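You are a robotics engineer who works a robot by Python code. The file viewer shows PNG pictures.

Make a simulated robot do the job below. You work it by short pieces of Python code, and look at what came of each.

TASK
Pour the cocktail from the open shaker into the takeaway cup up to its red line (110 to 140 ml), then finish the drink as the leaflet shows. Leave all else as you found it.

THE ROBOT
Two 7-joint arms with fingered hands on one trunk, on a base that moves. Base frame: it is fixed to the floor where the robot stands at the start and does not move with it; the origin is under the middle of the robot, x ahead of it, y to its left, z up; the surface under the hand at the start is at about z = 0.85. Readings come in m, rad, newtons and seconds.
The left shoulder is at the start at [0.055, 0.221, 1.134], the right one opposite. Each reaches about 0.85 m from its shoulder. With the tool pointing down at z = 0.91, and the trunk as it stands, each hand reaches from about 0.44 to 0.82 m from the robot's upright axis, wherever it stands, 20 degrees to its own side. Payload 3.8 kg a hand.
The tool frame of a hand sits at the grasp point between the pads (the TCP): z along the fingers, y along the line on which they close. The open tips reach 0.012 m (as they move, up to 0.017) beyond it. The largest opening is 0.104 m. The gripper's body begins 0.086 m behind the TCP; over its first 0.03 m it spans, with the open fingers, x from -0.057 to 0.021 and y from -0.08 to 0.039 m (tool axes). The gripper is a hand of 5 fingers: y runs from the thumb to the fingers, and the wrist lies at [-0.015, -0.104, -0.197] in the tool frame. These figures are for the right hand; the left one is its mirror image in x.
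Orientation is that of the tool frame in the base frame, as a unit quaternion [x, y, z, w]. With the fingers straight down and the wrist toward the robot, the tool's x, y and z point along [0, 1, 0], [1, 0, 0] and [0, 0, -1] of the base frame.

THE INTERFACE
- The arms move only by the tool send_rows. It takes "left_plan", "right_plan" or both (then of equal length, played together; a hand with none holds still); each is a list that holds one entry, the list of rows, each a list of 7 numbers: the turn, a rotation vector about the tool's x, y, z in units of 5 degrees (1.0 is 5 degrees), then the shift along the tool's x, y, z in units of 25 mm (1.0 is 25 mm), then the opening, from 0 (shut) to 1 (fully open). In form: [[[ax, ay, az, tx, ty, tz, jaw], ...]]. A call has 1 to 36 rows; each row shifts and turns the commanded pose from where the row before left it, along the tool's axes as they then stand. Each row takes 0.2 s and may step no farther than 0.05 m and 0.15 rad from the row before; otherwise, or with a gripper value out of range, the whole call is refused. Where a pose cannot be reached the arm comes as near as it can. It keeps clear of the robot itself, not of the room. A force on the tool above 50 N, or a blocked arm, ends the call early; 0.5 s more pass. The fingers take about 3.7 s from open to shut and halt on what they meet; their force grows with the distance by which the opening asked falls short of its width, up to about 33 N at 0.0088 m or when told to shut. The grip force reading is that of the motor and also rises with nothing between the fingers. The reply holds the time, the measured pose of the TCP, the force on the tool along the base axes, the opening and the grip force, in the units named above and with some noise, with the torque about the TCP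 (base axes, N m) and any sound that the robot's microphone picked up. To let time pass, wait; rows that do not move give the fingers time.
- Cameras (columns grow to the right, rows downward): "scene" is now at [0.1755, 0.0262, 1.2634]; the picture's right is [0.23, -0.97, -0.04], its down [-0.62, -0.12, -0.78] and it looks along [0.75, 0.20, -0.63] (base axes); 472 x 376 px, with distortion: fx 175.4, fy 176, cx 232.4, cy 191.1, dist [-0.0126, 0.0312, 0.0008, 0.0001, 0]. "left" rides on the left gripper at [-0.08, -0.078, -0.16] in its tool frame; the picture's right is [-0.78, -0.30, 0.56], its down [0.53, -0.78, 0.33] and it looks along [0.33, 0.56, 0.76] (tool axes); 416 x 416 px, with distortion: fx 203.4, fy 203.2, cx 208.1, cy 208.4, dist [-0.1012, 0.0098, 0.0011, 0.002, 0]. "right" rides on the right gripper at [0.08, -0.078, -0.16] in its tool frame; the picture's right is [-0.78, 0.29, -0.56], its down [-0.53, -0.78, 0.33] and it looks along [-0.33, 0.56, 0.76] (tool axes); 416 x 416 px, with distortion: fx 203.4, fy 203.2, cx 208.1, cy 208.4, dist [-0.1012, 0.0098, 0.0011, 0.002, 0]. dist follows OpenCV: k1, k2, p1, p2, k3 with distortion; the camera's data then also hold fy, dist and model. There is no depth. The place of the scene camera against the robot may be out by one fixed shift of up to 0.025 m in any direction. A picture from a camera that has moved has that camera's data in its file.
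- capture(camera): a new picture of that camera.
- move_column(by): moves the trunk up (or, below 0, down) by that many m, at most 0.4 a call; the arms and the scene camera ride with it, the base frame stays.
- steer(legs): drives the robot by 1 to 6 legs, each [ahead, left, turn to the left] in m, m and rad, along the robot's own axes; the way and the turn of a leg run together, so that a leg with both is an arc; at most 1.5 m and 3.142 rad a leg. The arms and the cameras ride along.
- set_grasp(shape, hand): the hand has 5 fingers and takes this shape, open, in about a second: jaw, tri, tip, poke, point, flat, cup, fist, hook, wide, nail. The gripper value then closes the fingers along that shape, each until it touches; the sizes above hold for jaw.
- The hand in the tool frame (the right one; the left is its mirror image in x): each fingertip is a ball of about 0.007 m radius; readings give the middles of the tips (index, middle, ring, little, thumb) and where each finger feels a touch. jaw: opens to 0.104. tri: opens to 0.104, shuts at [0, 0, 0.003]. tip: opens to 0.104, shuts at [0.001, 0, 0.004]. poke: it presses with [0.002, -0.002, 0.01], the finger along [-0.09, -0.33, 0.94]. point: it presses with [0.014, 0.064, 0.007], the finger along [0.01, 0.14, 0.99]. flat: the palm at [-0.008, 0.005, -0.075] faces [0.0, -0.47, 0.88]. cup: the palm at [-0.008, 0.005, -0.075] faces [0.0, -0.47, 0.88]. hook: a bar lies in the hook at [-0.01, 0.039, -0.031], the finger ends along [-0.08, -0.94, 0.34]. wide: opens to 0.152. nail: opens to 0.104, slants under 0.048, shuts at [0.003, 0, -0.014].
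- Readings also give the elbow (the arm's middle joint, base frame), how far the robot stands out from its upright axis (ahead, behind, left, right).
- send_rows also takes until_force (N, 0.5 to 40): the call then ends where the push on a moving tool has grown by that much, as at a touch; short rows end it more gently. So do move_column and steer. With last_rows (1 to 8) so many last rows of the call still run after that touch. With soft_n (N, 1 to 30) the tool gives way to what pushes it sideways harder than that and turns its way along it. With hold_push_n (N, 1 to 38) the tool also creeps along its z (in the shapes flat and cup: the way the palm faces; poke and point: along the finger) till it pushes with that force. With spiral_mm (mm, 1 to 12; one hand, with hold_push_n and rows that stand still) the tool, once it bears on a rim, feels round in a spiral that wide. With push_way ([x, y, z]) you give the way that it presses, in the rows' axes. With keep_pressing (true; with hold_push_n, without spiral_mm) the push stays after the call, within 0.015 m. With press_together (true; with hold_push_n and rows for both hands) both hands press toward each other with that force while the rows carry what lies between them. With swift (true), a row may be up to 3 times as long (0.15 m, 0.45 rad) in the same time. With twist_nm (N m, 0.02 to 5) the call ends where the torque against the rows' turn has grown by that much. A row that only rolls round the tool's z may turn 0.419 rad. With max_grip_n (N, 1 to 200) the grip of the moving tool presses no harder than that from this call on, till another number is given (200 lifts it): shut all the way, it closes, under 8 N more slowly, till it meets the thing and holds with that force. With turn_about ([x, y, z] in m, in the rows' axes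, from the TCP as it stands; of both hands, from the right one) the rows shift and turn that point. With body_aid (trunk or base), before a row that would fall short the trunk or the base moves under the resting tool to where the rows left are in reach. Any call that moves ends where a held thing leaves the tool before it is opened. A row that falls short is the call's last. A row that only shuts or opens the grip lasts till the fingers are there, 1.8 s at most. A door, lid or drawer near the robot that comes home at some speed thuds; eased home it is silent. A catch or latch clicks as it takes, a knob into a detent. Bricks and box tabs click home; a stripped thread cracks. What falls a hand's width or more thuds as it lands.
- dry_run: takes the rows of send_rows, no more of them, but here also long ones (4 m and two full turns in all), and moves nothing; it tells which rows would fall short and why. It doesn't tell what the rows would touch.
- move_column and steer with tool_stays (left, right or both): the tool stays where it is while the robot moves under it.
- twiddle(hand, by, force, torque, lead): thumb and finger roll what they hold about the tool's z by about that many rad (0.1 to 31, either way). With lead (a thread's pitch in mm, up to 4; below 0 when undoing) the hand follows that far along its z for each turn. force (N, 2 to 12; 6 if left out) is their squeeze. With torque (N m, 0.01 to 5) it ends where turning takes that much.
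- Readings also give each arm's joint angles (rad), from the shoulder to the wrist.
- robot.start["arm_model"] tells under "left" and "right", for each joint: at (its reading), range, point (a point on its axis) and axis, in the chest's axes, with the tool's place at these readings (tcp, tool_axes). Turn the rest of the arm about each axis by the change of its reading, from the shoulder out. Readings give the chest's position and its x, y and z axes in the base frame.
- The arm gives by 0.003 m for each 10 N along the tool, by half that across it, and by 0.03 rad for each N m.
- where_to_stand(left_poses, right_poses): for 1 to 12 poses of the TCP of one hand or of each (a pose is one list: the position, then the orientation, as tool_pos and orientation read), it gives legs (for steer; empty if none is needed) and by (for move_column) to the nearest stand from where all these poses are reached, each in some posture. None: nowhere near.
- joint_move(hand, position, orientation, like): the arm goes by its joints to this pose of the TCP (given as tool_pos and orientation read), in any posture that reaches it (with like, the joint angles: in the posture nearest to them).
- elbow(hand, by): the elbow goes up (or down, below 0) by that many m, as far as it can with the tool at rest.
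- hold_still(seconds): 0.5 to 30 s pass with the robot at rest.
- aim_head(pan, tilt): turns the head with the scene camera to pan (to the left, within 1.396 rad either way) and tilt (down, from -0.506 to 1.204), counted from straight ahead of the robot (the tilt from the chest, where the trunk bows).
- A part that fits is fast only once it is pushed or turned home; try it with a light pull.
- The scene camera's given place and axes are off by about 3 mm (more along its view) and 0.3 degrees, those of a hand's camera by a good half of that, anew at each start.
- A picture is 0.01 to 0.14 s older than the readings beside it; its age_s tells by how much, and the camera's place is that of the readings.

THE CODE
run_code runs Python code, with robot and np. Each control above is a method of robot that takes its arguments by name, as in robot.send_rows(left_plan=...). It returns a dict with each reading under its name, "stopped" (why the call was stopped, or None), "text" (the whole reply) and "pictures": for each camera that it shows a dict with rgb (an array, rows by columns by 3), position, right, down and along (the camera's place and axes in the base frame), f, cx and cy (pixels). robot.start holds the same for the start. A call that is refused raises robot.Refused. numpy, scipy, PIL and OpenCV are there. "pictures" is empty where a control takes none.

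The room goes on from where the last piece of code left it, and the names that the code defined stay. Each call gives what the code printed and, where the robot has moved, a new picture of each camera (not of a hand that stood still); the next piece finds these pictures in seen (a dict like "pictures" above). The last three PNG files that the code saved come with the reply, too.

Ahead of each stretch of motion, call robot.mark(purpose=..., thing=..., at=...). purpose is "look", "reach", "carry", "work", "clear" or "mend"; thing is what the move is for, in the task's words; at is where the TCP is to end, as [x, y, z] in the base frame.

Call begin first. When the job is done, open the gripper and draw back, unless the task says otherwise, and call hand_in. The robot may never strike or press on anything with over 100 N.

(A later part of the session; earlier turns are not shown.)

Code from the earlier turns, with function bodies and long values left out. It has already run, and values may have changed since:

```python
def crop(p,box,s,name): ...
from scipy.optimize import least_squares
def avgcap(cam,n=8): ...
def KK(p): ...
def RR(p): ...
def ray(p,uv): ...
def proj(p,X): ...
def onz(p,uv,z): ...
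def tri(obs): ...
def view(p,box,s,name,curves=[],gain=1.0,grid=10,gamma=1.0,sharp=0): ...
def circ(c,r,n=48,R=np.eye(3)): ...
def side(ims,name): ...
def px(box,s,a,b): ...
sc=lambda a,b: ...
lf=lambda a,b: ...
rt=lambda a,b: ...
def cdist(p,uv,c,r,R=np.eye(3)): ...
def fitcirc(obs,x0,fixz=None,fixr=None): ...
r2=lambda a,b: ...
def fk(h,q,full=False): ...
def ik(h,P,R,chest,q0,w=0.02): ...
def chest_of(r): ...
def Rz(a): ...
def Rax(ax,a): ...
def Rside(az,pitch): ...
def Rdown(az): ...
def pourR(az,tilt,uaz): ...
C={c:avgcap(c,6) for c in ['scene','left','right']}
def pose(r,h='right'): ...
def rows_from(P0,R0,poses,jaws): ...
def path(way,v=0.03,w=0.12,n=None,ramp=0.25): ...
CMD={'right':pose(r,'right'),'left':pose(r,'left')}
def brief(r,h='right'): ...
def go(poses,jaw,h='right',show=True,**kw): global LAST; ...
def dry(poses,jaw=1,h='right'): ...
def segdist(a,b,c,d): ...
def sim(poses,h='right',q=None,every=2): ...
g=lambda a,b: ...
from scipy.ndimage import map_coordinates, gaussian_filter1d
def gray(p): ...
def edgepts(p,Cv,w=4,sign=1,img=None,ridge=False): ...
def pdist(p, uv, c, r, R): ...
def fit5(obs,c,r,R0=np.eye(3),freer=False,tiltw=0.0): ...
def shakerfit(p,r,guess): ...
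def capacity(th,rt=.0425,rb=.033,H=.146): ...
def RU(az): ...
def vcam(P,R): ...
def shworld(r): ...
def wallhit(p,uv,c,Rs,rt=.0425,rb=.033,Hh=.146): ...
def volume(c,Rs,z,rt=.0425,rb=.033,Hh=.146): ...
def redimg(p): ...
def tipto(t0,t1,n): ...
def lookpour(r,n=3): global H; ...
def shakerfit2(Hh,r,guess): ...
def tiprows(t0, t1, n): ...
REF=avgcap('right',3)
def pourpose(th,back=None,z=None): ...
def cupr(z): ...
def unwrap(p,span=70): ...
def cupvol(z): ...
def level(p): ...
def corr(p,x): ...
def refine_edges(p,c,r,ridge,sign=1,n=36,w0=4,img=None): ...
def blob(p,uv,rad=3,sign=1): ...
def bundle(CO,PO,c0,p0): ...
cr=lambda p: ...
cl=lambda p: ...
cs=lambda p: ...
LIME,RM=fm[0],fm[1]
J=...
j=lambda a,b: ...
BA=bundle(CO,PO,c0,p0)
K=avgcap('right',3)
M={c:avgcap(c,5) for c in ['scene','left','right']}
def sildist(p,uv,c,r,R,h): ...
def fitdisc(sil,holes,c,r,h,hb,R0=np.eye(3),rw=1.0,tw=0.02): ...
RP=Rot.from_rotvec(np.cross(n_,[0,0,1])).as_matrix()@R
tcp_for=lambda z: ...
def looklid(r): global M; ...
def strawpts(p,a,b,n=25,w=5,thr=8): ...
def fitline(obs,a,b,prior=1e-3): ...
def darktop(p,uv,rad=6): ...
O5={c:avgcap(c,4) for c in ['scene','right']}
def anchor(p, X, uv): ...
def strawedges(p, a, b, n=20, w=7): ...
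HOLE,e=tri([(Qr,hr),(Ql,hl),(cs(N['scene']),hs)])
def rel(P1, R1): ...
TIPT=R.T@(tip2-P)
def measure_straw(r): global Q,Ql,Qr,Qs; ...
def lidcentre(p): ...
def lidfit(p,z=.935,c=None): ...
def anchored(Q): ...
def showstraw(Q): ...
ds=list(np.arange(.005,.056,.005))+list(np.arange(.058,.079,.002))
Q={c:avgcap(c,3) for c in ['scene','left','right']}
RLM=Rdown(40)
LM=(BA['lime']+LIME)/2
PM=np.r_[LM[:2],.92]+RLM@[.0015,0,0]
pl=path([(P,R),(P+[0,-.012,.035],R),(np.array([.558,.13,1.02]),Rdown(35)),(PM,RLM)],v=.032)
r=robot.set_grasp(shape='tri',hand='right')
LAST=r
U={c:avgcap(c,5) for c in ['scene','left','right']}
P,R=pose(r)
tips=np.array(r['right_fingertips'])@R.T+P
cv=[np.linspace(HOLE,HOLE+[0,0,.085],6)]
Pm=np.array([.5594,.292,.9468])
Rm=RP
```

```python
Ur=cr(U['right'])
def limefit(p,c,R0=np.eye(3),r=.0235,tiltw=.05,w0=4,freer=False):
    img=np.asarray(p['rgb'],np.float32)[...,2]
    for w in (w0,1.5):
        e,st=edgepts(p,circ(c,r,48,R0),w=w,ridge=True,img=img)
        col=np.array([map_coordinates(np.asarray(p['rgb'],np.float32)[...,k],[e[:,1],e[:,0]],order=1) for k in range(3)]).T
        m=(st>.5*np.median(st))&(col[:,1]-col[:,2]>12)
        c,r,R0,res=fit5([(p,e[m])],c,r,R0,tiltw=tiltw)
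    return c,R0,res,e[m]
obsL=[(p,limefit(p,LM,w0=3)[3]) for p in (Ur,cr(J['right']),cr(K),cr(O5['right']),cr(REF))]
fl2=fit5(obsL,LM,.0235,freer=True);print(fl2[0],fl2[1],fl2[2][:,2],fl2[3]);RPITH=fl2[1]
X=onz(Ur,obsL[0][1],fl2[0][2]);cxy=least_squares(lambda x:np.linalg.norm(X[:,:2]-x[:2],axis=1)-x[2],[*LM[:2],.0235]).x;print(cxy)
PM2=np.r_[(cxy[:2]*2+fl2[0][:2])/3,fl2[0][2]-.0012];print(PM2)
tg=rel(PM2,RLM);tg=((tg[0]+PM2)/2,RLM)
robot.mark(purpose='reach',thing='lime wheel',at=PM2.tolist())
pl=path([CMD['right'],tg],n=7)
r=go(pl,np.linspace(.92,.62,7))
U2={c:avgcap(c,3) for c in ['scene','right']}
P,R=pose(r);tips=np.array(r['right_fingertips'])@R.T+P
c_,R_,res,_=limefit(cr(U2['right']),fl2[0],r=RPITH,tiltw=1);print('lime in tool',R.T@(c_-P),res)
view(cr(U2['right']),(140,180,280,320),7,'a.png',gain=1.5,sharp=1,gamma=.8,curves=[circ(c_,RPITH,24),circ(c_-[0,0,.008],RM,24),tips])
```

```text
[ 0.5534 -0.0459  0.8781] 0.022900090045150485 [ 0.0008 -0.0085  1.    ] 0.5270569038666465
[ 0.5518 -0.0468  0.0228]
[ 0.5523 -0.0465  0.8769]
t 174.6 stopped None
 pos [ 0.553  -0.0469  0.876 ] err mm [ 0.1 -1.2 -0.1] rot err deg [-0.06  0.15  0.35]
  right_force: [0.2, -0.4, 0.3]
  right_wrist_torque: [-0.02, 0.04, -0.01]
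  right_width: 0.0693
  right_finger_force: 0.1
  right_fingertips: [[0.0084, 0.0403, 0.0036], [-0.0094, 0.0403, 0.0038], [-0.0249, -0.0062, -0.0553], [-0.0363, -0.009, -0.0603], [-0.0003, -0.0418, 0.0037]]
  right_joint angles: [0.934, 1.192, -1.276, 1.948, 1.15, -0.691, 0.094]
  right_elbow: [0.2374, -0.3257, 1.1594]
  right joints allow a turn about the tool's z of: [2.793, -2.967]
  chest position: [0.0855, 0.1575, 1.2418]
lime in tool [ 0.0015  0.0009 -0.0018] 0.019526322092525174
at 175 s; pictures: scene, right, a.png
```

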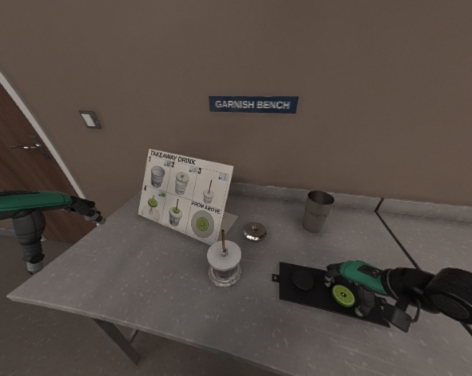

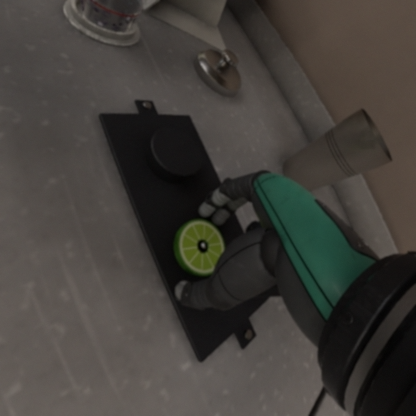

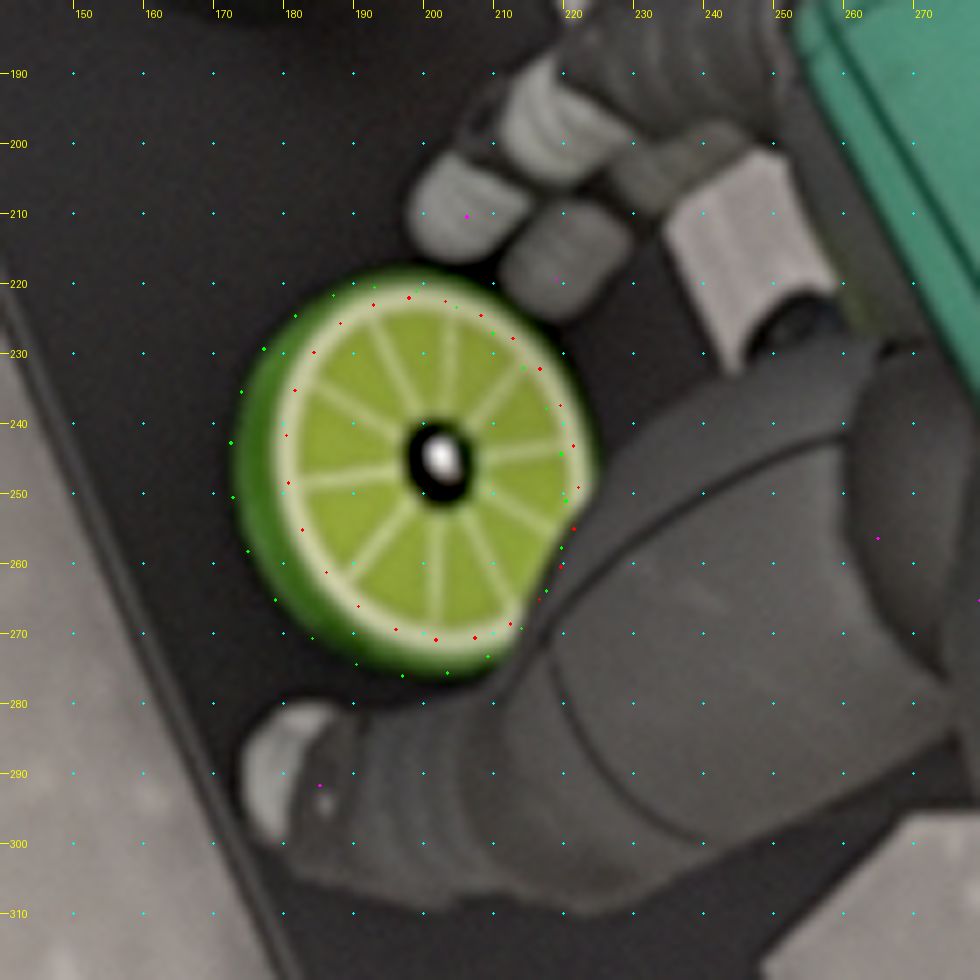

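```python
robot.mark(purpose='reach',thing='lime wheel',at=PM2.tolist())
r=go([CMD['right']]*2,0,max_grip_n=7)
t=r.get('right_touch')
if t and t[4] and (t[0] or t[1]) and r['right_finger_force']>3:
    robot.mark(purpose='carry',thing='lime wheel',at=[HOLE[0],HOLE[1],.954])
    P,R=CMD['right']
    r=go([(P+[0,0,d],R) for d in (.0015,.005,.010,.016)],0)
U3={c:avgcap(c,3) for c in ['scene','right']}
P,R=pose(r);tips=np.array(r['right_fingertips'])@R.T+P
view(cr(U3['right']),(140,180,280,320),7,'a.png',gain=1.5,sharp=1,gamma=.8,curves=[circ(P+R@[.001,0,-.002],RPITH,24),tips])
```

```text
t 176.8 stopped None
 pos [ 0.5539 -0.0479  0.8759] err mm [ 1.  -2.2 -0.2] rot err deg [0.   0.   0.35]
  right_force: [2.4, 0.2, 0.4]
  right_mean force: [0.7, 0.23, 0.08]
  right_wrist_torque: [-0.02, -0.02, 0.0]
  right_width: 0.0433
  right_finger_force: 6.8
  right_fingertips: [[0.0093, 0.0265, 0.0043], [-0.0089, 0.0258, 0.0039], [-0.0252, -0.0068, -0.062], [-0.0357, -0.0081, -0.067], [0.0, -0.0328, 0.0034]]
  right_touch: [[0.0078, 0.0221, 0.0035], [-0.0068, 0.0218, 0.0043], -, -, [0.0017, -0.0279, 0.0028]]
  right_joint angles: [0.934, 1.192, -1.276, 1.948, 1.15, -0.691, 0.094]
  right_elbow: [0.2344, -0.3265, 1.1613]
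  right joints allow a turn about the tool's z of: [2.793, -2.967]
  chest position: [0.0857, 0.1575, 1.2418]
t 178.0 stopped None
 pos [ 0.553  -0.0459  0.8898] err mm [ 0.1 -0.2 -2.3] rot err deg [-0.06  0.15  0.35]
  right_force: [-0.3, 0.1, 0.0]
  right_wrist_torque: [-0.02, 0.02, -0.01]
  right_width: 0.0433
  right_finger_force: 7.0
  right_fingertips: [[0.0093, 0.0265, 0.0043], [-0.0089, 0.0258, 0.0039], [-0.0253, -0.0044, -0.0647], [-0.0371, -0.0057, -0.0694], [-0.0001, -0.0338, 0.0029]]
  right_touch: [[0.0083, 0.0214, 0.0039], [-0.0061, 0.0206, 0.0041], -, -, [0.0009, -0.0276, 0.0035]]
  right_joint angles: [0.949, 1.21, -1.258, 1.976, 1.171, -0.721, 0.098]
  right_elbow: [0.2339, -0.3287, 1.1671]
  right joints allow a turn about the tool's z of: [2.618, -3.142]
  chest position: [0.0854, 0.1575, 1.2418]
at 178 s; pictures: scene, right, a.png
```

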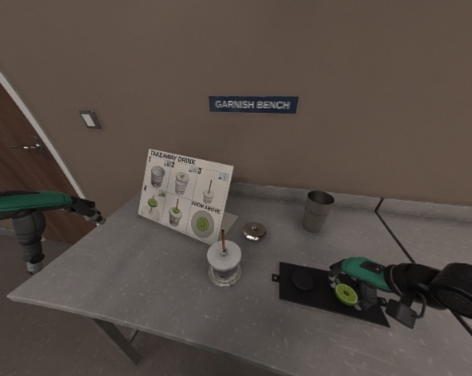

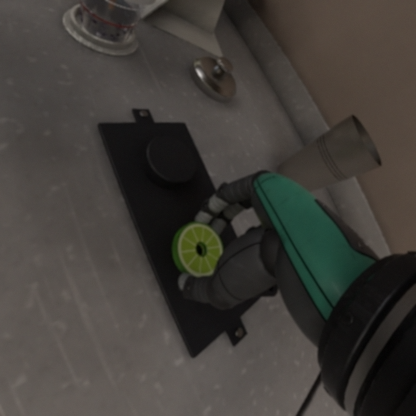

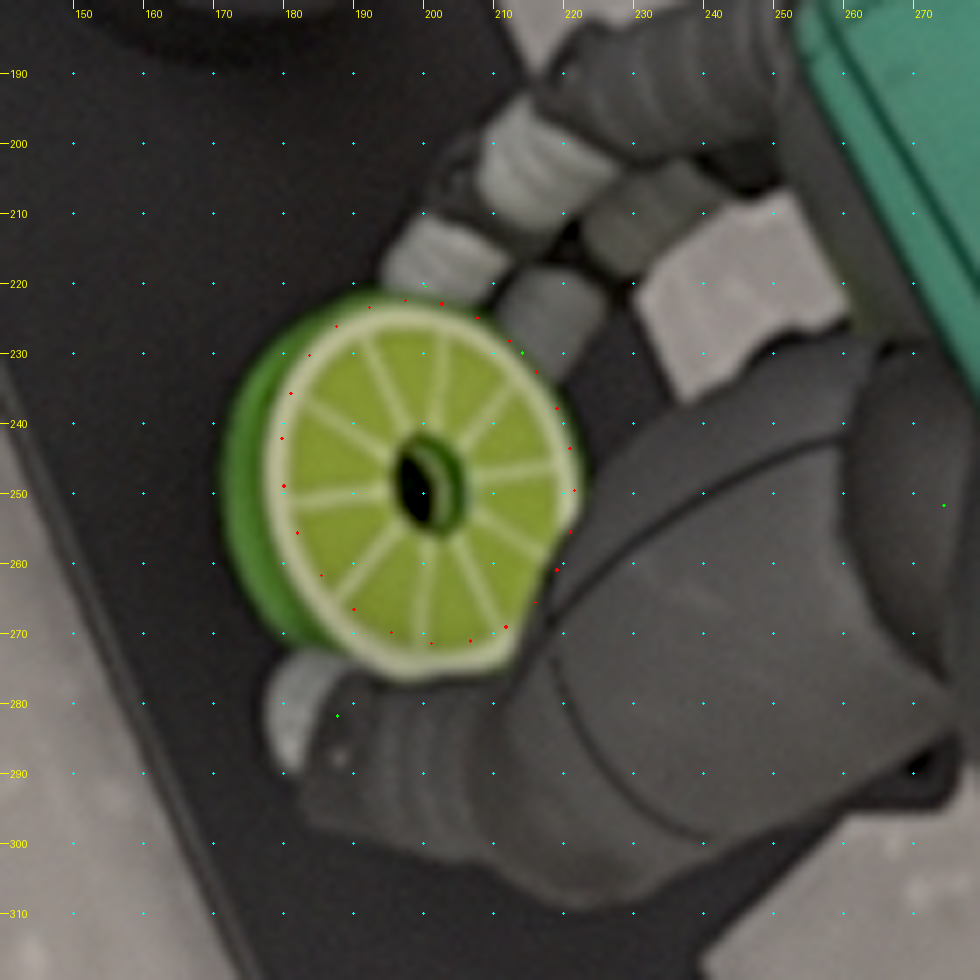

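```python
P,R=pose(LAST)
c_,R_,res,_=limefit(cr(U3['right']),P+R@[.001,-.003,-.002],r=RPITH,tiltw=.05);MT=R.T@(c_-P);print('lime in tool',MT,R_[:,2],res)
Ul,Us=cl(U['left']),cs(U['scene'])
STT,e=tri([(Ul,px((320,45),7,258,113)),(Us,px((195,215),10,838-560,157))]);print('straw top',STT,e)
PT=np.r_[(STT[:2]+HOLE[:2])/2,1.048]-RLM@np.r_[MT[:2],0]
P,R=CMD['right']
pl=path([(P,R),(P+[0,.015,.05],R),(np.array([.558,.12,1.035]),R),(np.array([.563,.235,1.066]),R),(PT,R)],v=.03)
print([p[0].round(3).tolist() for p in pl])
robot.mark(purpose='carry',thing='lime wheel',at=[PT[0],PT[1],.954])
r=go(pl,0)
def looklime(r):
    global W,Wr,Wl,Ws
    W={c:avgcap(c,5) for c in ['scene','left','right']};Wr,Wl,Ws=cr(W['right']),cl(W['left']),cs(W['scene'])
    P,R=pose(r);c=P+R@MT;cv=[circ(c,RPITH,24),np.linspace(c,c-[0,0,.09],10)]
    side([view(Wr,(145,215,230,290),9,None,gain=1.4,sharp=1,curves=cv),view(Wl,(325,25,390,115),9,None,gain=1.4,sharp=1,curves=cv)],'a.png')
    view(Ws,(200,200,245,260),12,'b.png',gain=1.4,sharp=1,curves=cv)
looklime(r)
```

```text
lime in tool [ 0.001  -0.0029 -0.0022] [ 0.0167 -0.019   0.9997] 0.08663235513946864
straw top [0.565  0.2904 1.0298] [array([-0.1, -0.1]), array([-0. ,  0.1])]
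[[0.553, -0.045, 0.895], [0.553, -0.043, 0.905], [0.553, -0.039, 0.92], [0.553, -0.032, 0.939], [0.553, -0.019, 0.958], [0.554, 0.001, 0.976], [0.554, 0.026, 0.992], [0.555, 0.053, 1.007], [0.557, 0.082, 1.02], [0.558, 0.11, 1.031], [0.559, 0.136, 1.041], [0.56, 0.164, 1.051], [0.561, 0.192, 1.06], [0.562, 0.22, 1.065], [0.564, 0.246, 1.065], [0.565, 0.266, 1.06], [0.566, 0.28, 1.054], [0.567, 0.289, 1.049], [0.567, 0.291, 1.048]]
t 182.1 stopped None
 pos [0.5664 0.2907 1.0482] err mm [-0.9 -0.7  0.2] rot err deg [ 0.06 -0.15  0.1 ]
  right_force: [0.0, 0.7, -0.7]
  right_wrist_torque: [0.0, -0.02, 0.01]
  right_width: 0.0431
  right_finger_force: 6.7
  right_fingertips: [[0.0091, 0.0262, 0.0039], [-0.0089, 0.0258, 0.0039], [-0.0253, -0.0044, -0.0647], [-0.0368, -0.0053, -0.0702], [0.0011, -0.034, 0.0033]]
  right_touch: [[0.0074, 0.0211, 0.0046], [-0.007, 0.0215, 0.0046], -, -, [0.0014, -0.0275, 0.0031]]
  right_joint angles: [1.382, 0.22, -1.297, 1.67, 0.934, -1.302, 0.7]
  right_elbow: [0.4111, -0.1005, 1.1729]
  right joints allow a turn about the tool's z of: [1.745, -1.745]
  chest position: [0.0852, 0.1574, 1.2414]
at 182 s; pictures: scene, right, a.png, b.png
```

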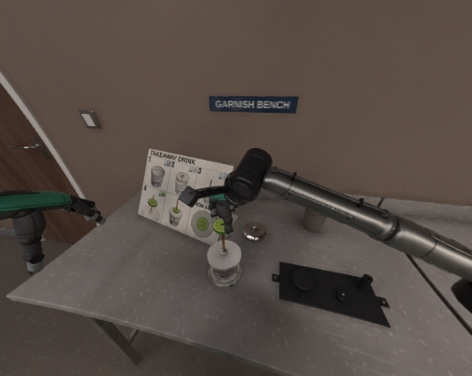

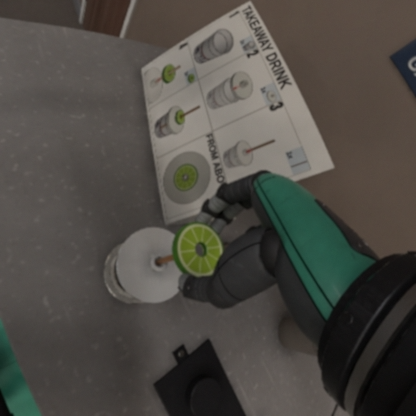

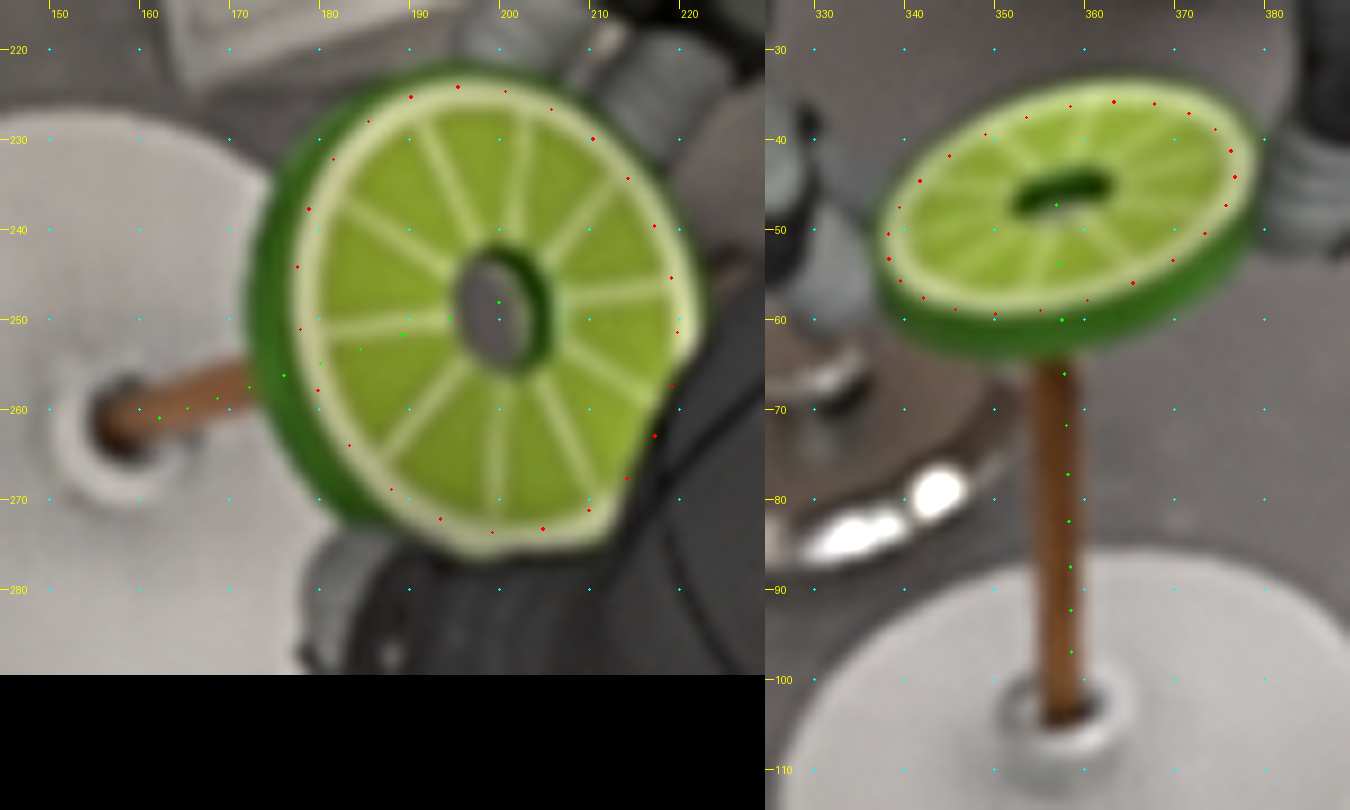

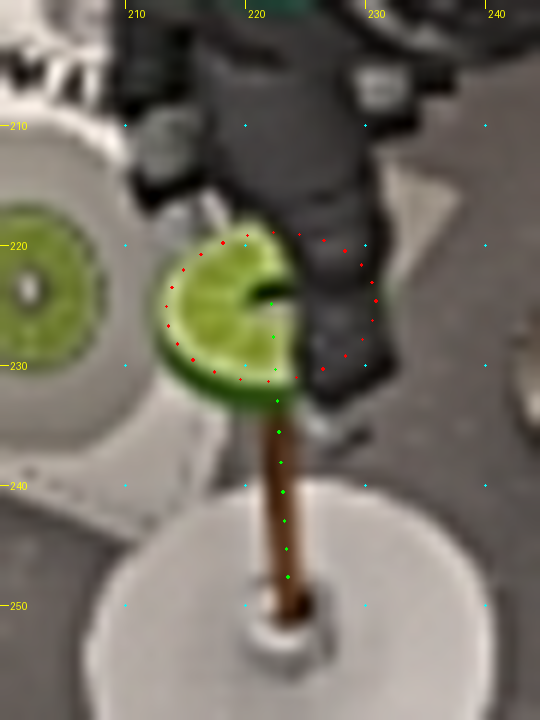

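```python
X,e=tri([(Wr,px((145,215),9,503,311)),(Wl,px((325,25),9,1062-765,197)),(Ws,px((200,200),12,275,300)))]);print('lime',X,e)
a0,b0=np.r_[STT[:2],1.03],np.r_[HOLE[:2],.95]
so=[(Wr,strawedges(Wr,b0+[0,0,.012],b0+[0,0,.035],n=8,w=7)[0]),(Wl,strawedges(Wl,b0+[0,0,.012],a0-[0,0,.014],w=7)[0]),(Ws,strawedges(Ws,b0+[0,0,.012],a0-[0,0,.025],w=3.5)[0])]
a,b=fitline(so,a0,b0,prior=.3)
P,R=pose(LAST);print('model lime',P+R@MT)
d=(a[:2]+STT[:2])/2-X[:2];print('shift mm',d*1e3)
if np.linalg.norm(d)<.004:
    P,R=CMD['right'];P=P+np.r_[d*.85,0]
    robot.mark(purpose='work',thing='slide the lime wheel down the straw',at=[P[0],P[1],.954])
    r=go([(P-[0,0,x],R) for x in (.001,.004,.007,.009,.011,.013,.015,.017,.0195,.022,.025,.028)],0,until_force=2)
    looklime(r)
```

```text
Traceback (most recent call last):
  File "code65", line 2
    X,e=tri([(Wr,px((145,215),9,503,311)),(Wl,px((325,25),9,1062-765,197)),(Ws,px((200,200),12,275,300)))]);print('lime',X,e)
                                                                                                        ^
SyntaxError: closing parenthesis ')' does not match opening parenthesis '['
at 182 s; pictures: none, as the robot has not moved
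```

```python
X,e=tri([(Wr,px((145,215),9,503,311)),(Wl,px((325,25),9,1062-765,197)),(Ws,px((200,200),12,275,300))]);print('lime',X,e)
a0,b0=np.r_[STT[:2],1.03],np.r_[HOLE[:2],.95]
so=[(Wr,strawedges(Wr,b0+[0,0,.012],b0+[0,0,.035],n=8,w=7)[0]),(Wl,strawedges(Wl,b0+[0,0,.012],a0-[0,0,.014],w=7)[0]),(Ws,strawedges(Ws,b0+[0,0,.012],a0-[0,0,.025],w=3.5)[0])]
a,b=fitline(so,a0,b0,prior=.3)
P,R=pose(LAST);print('model lime',P+R@MT)
d=(a[:2]+STT[:2])/2-X[:2];print('shift mm',d*1e3)
if np.linalg.norm(d)<.004:
    P,R=CMD['right'];P=P+np.r_[d*.85,0]
    robot.mark(purpose='work',thing='slide the lime wheel down the straw',at=[P[0],P[1],.954])
    r=go([(P-[0,0,x],R) for x in (.001,.004,.007,.009,.011,.013,.015,.017,.0195,.022,.025,.028)],0,until_force=2)
    looklime(r)
```

```text
lime [0.5633 0.2888 1.0514] [array([ 0.3, -0.2]), array([ 0. , -0.1]), array([-0. ,  0.2])]
line [0.5649 0.2902 1.03  ] [0.5651 0.2908 0.95  ] rms 0.12 [5, 20, 20]
model lime [0.5635 0.2896 1.0504]
shift mm [1.6828 1.5441]
t 184.9 stopped None
 pos [0.5669 0.2926 1.0193] err mm [-1.8 -0.2 -0.7] rot err deg [ 0.06 -0.15  0.1 ]
  right_force: [0.0, -0.1, -0.4]
  right_wrist_torque: [-0.01, -0.01, -0.03]
  right_width: 0.0431
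  right_finger_force: 7.1
  right_fingertips: [[0.0091, 0.0262, 0.0039], [-0.0089, 0.0258, 0.0039], [-0.0253, -0.0044, -0.0647], [-0.0368, -0.0053, -0.0702], [0.001, -0.0337, 0.0025]]
  right_touch: [[0.0093, 0.0219, 0.0037], [-0.007, 0.0206, 0.0039], -, -, [0.0007, -0.0282, 0.0026]]
  right_joint angles: [1.333, 0.218, -1.33, 1.655, 0.885, -1.255, 0.703]
  right_elbow: [0.4066, -0.0966, 1.1591]
  right joints allow a turn about the tool's z of: [1.745, -1.745]
  chest position: [0.0853, 0.1572, 1.2414]
at 185 s; pictures: scene, right, a.png, b.png
```

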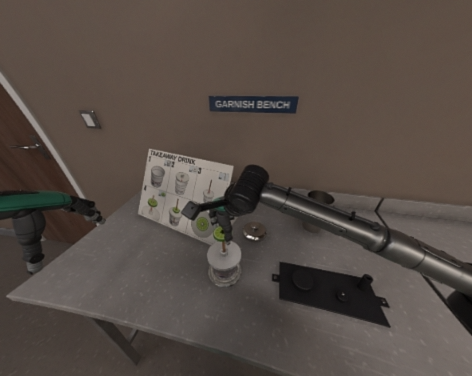

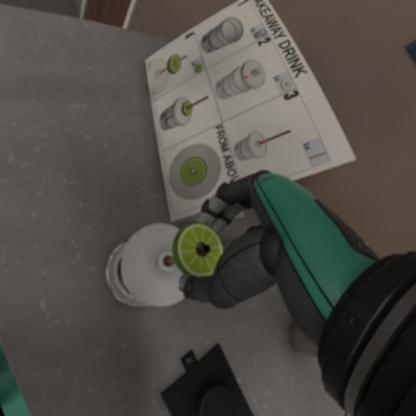

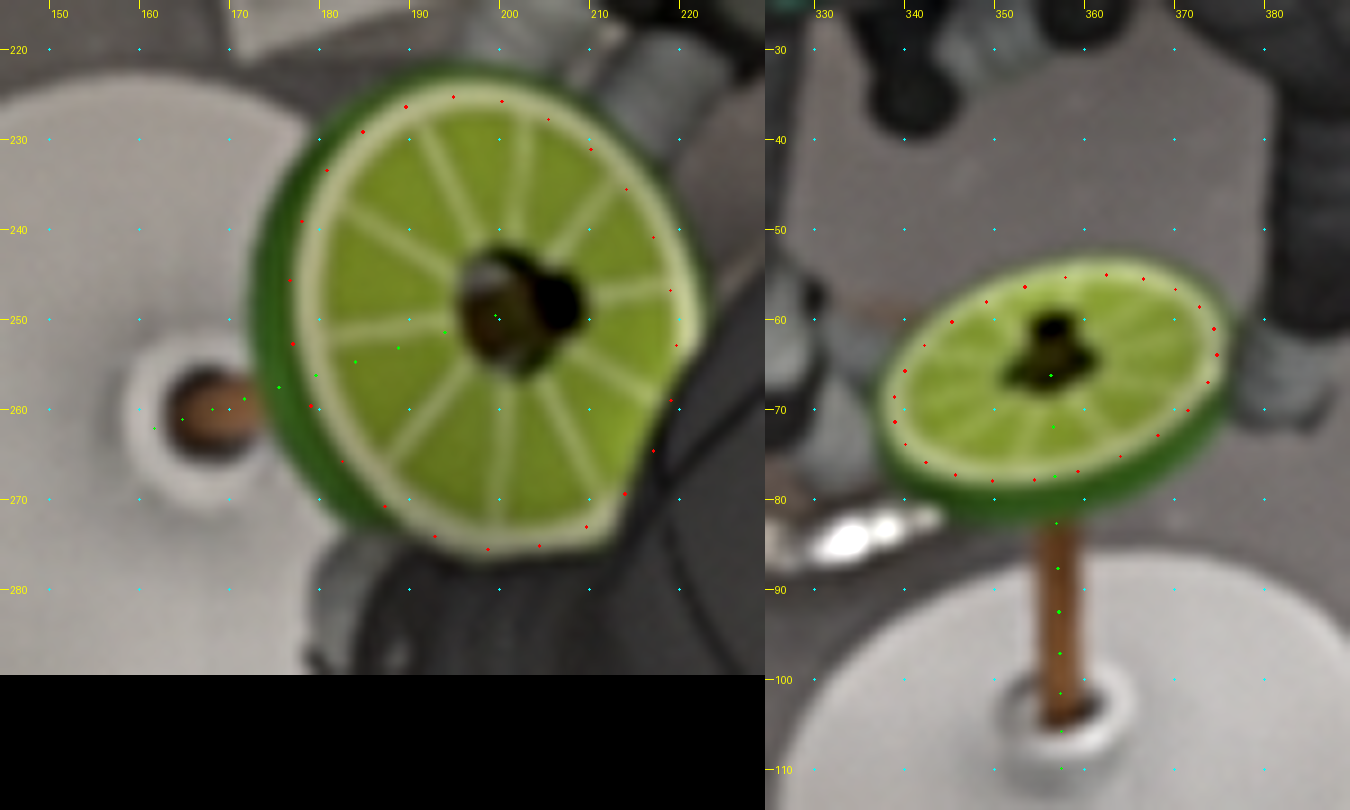

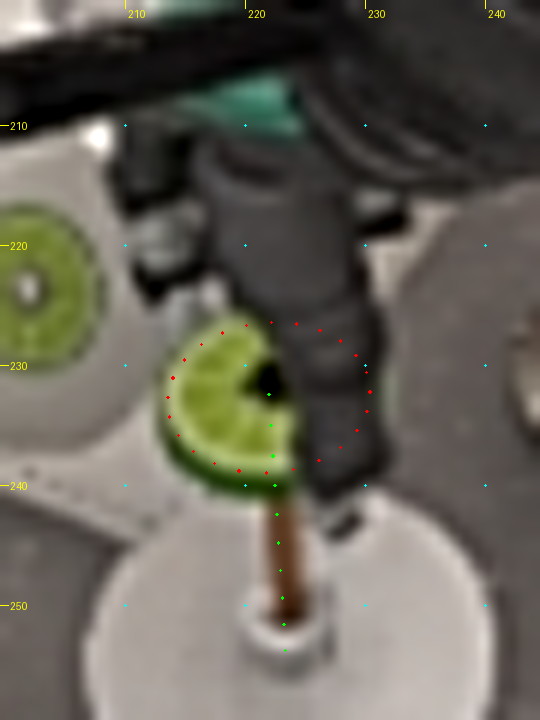

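```python
P,R=CMD['right']
robot.mark(purpose='work',thing='slide the lime wheel down the straw',at=[P[0],P[1],.952])
ds=list(np.arange(.005,.051,.005))+list(np.arange(.053,.0745,.002))
r=go([(P-[0,0,x],R) for x in ds],0,until_force=2.5)
P,R=pose(r);print('lime top',P+R@MT)
W={c:avgcap(c,4) for c in ['scene','left','right']};Wr,Wl,Ws=cr(W['right']),cl(W['left']),cs(W['scene'])
side([view(Wr,(135,195,275,315),6,None,gain=1.4,sharp=1),view(Wl,(320,45,400,165),7,None,gain=1.4,sharp=1)],'a.png')
```

```text
t 189.7 stopped stopped in row 21 (right hand): the force on the tool changed by as much as was asked; the commanded pose now lies on the row's line, as far along as the tool got
 pos [0.5668 0.2922 0.9506] err mm [-1.9 -0.6  3.6] rot err deg [ 0.06 -0.15  0.1 ]
  right_force: [0.0, 0.0, 0.5]
  right_wrist_torque: [-0.04, 0.03, 0.01]
  right_width: 0.0434
  right_finger_force: 6.7
  right_fingertips: [[0.0091, 0.0262, 0.0039], [-0.0089, 0.0258, 0.0039], [-0.0253, -0.0044, -0.0647], [-0.0368, -0.0053, -0.0702], [0.001, -0.0337, 0.0025]]
  right_touch: [[0.0086, 0.0209, 0.0039], [-0.0072, 0.0215, 0.0037], -, -, [0.0011, -0.0288, 0.0032]]
  right_joint angles: [1.243, 0.229, -1.415, 1.616, 0.784, -1.136, 0.723]
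  right_elbow: [0.3959, -0.1002, 1.1344]
  right joints allow a turn about the tool's z of: [1.745, -1.745]
  chest position: [0.0852, 0.1571, 1.2411]
  stopped in row 21 (right hand): the force on the tool changed by as much as was asked; the commanded pose now lies on the row's line, as far along as the tool got
lime top [0.5639 0.2911 0.9528]
at 190 s; pictures: scene, right, a.png
```

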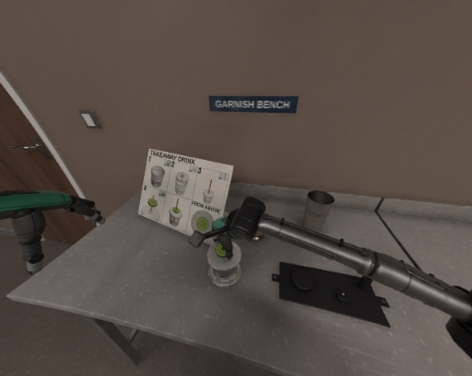

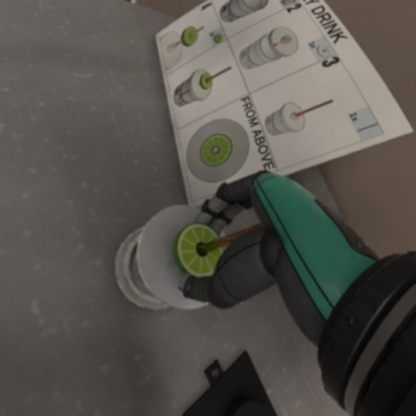

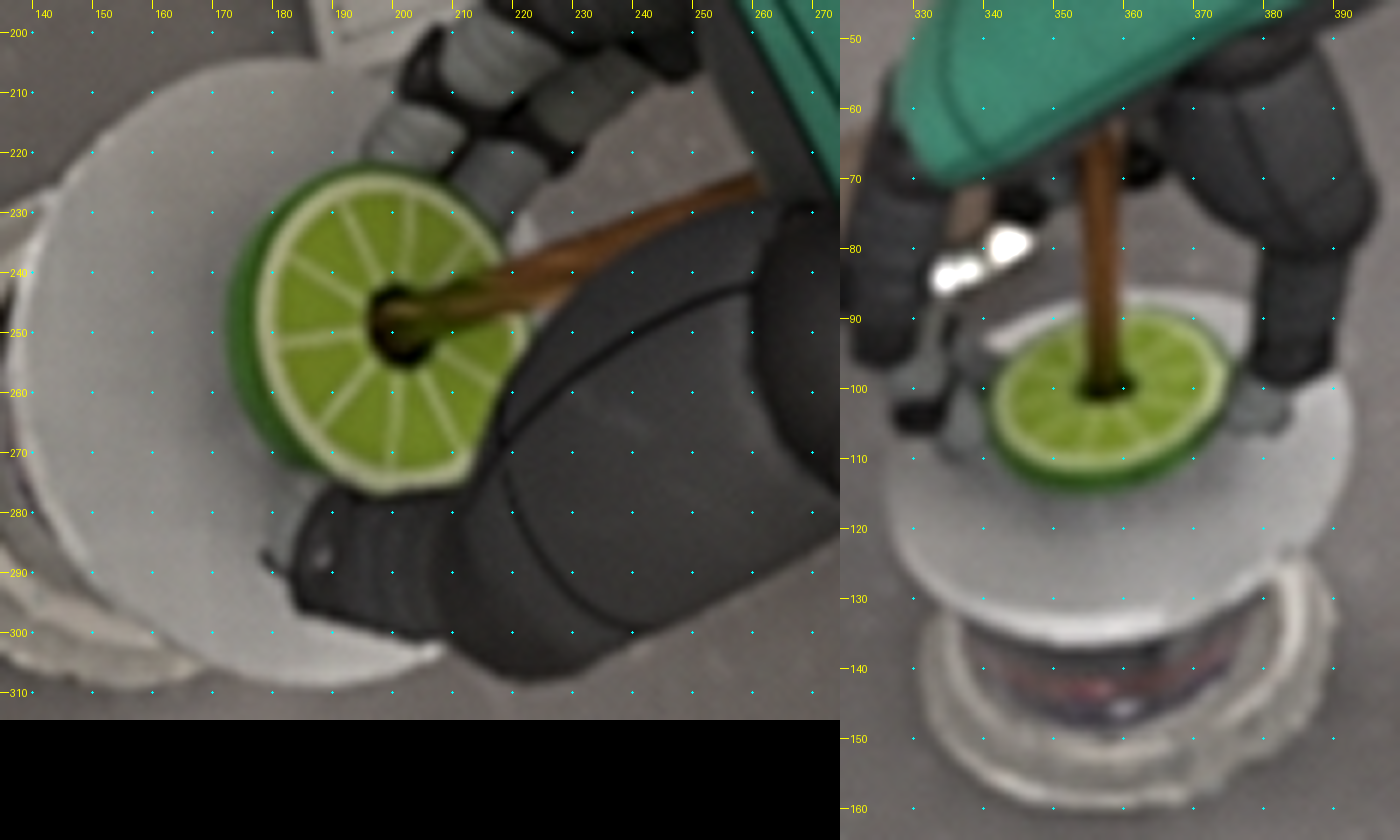

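```python
P,R=pose(LAST);CMD['right']=(P,R)
PE=np.array([.53,.11,1.10])
robot.mark(purpose='clear',thing='lime wheel',at=PE.tolist())
r=go([(P,R)],[.68],show=False);print(r['right_width'],r.get('right_touch'))
pl=path([(P,R),(P+[0,0,.05],R),(P+[0,0,.105],R),(np.array([.555,.23,1.09]),Rdown(36)),(PE,Rdown(25))],v=.025)
r=go(pl,np.interp(range(len(pl)),[1,9],[.68,1]))
Z={c:avgcap(c,8) for c in ['scene','left','right']}
Zr=cr(Z['right']);u=proj(Zr,HOLE).astype(int)
side([view(Zr,(max(0,u[0]-50),u[1]-55,u[0]+50,u[1]+60),7,None,gain=1.3,sharp=1,grid=0),view(cl(Z['left']),(320,45,400,165),7,None,gain=1.3,sharp=1,grid=0)],'a.png')
side([view(C['scene'],(130,140,400,335),3,None,gain=1.4,sharp=1,grid=0),view(Z['scene'],(130,140,400,335),3,None,gain=1.4,sharp=1,grid=0)],'b.png')
ob=[(p,limefit(p,np.r_[HOLE[:2],.953],r=RPITH,w0=3)[3]) for p in (Zr,cl(Z['left']))]
f=fit5(ob,np.r_[HOLE[:2],.953],RPITH);print('lime',f[0],f[2][:,2],f[3])
```

```text
0.0706 None
t 195.0 stopped None
 pos [0.5306 0.1105 1.1005] err mm [0.6 0.5 0.5] rot err deg [0.32 0.07 0.16]
  right_force: [0.3, 0.2, -0.3]
  right_wrist_torque: [0.0, 0.0, -0.03]
  right_width: 0.0975
  right_finger_force: 0.0
  right_fingertips: [[0.0092, 0.055, 0.0039], [-0.0082, 0.059, 0.0046], [-0.0243, -0.007, -0.0552], [-0.0362, -0.008, -0.0617], [-0.0001, -0.0588, 0.0022]]
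  right_joint angles: [1.356, 0.764, -1.107, 2.173, 1.058, -1.489, 0.862]
  right_elbow: [0.3522, -0.2451, 1.1885]
  right joints allow a turn about the tool's z of: [2.618, -3.491]
  chest position: [0.0863, 0.157, 1.2393]
lime [0.5639 0.2915 0.9549] [ 0.0589 -0.0062  0.9982] 0.2726646143192462
at 200 s; pictures: scene, right, a.png, b.png
```

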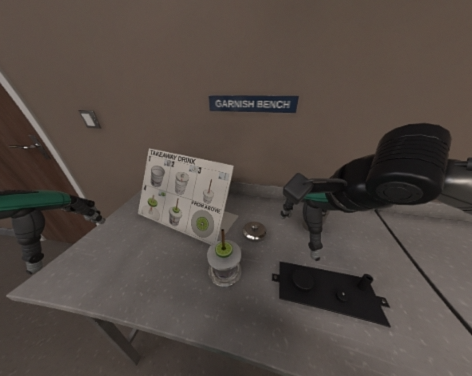

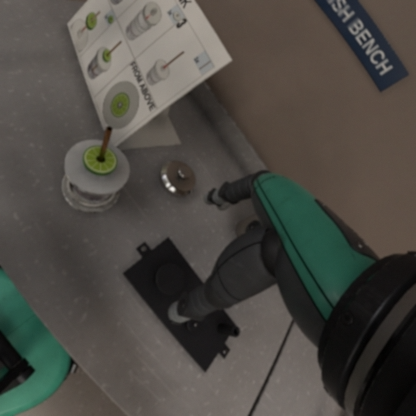

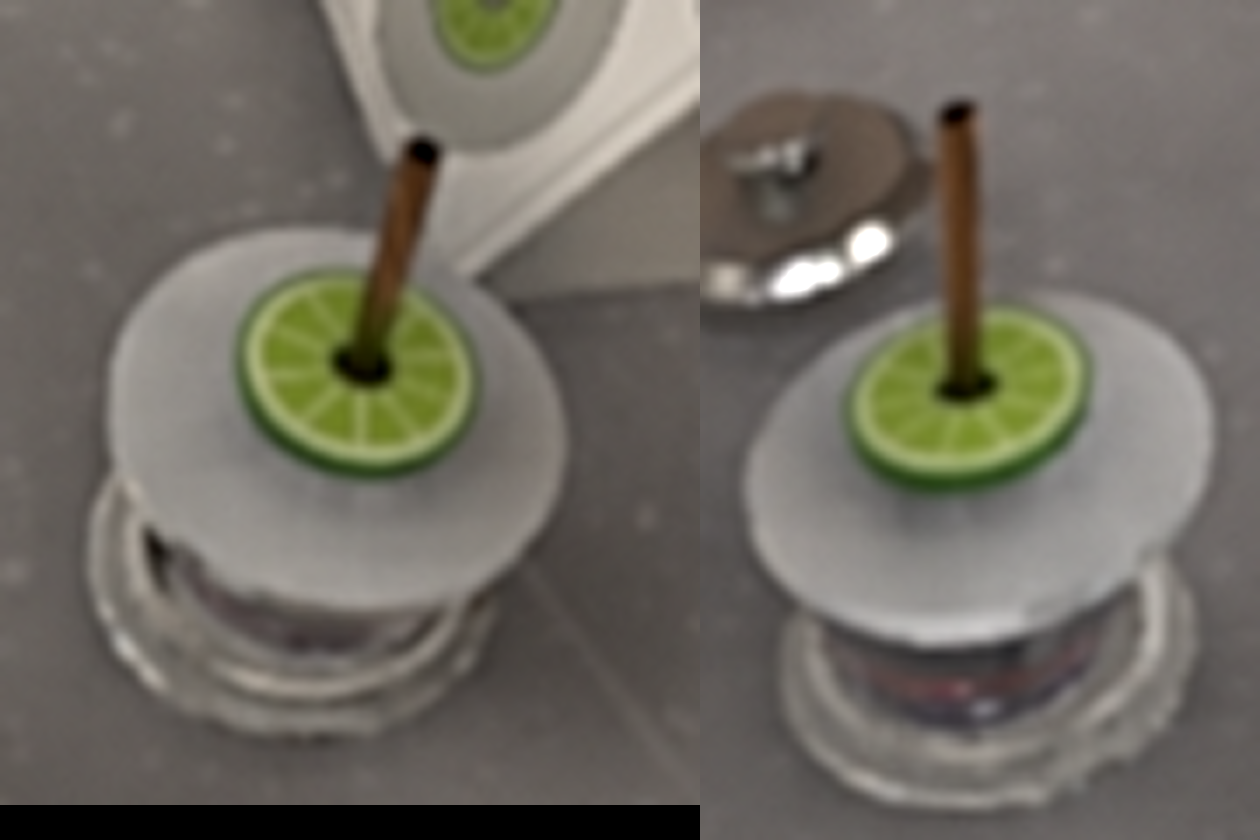

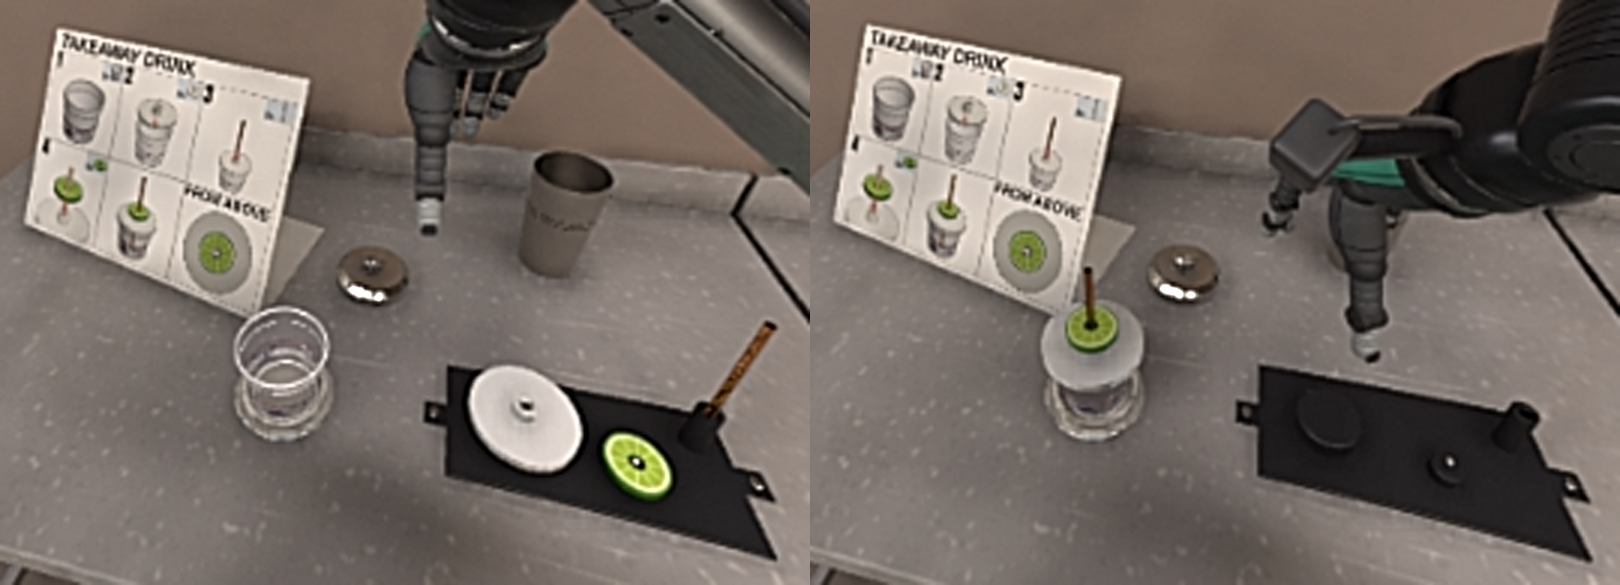

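Request:
hand_in()

```text
Handed in.
```

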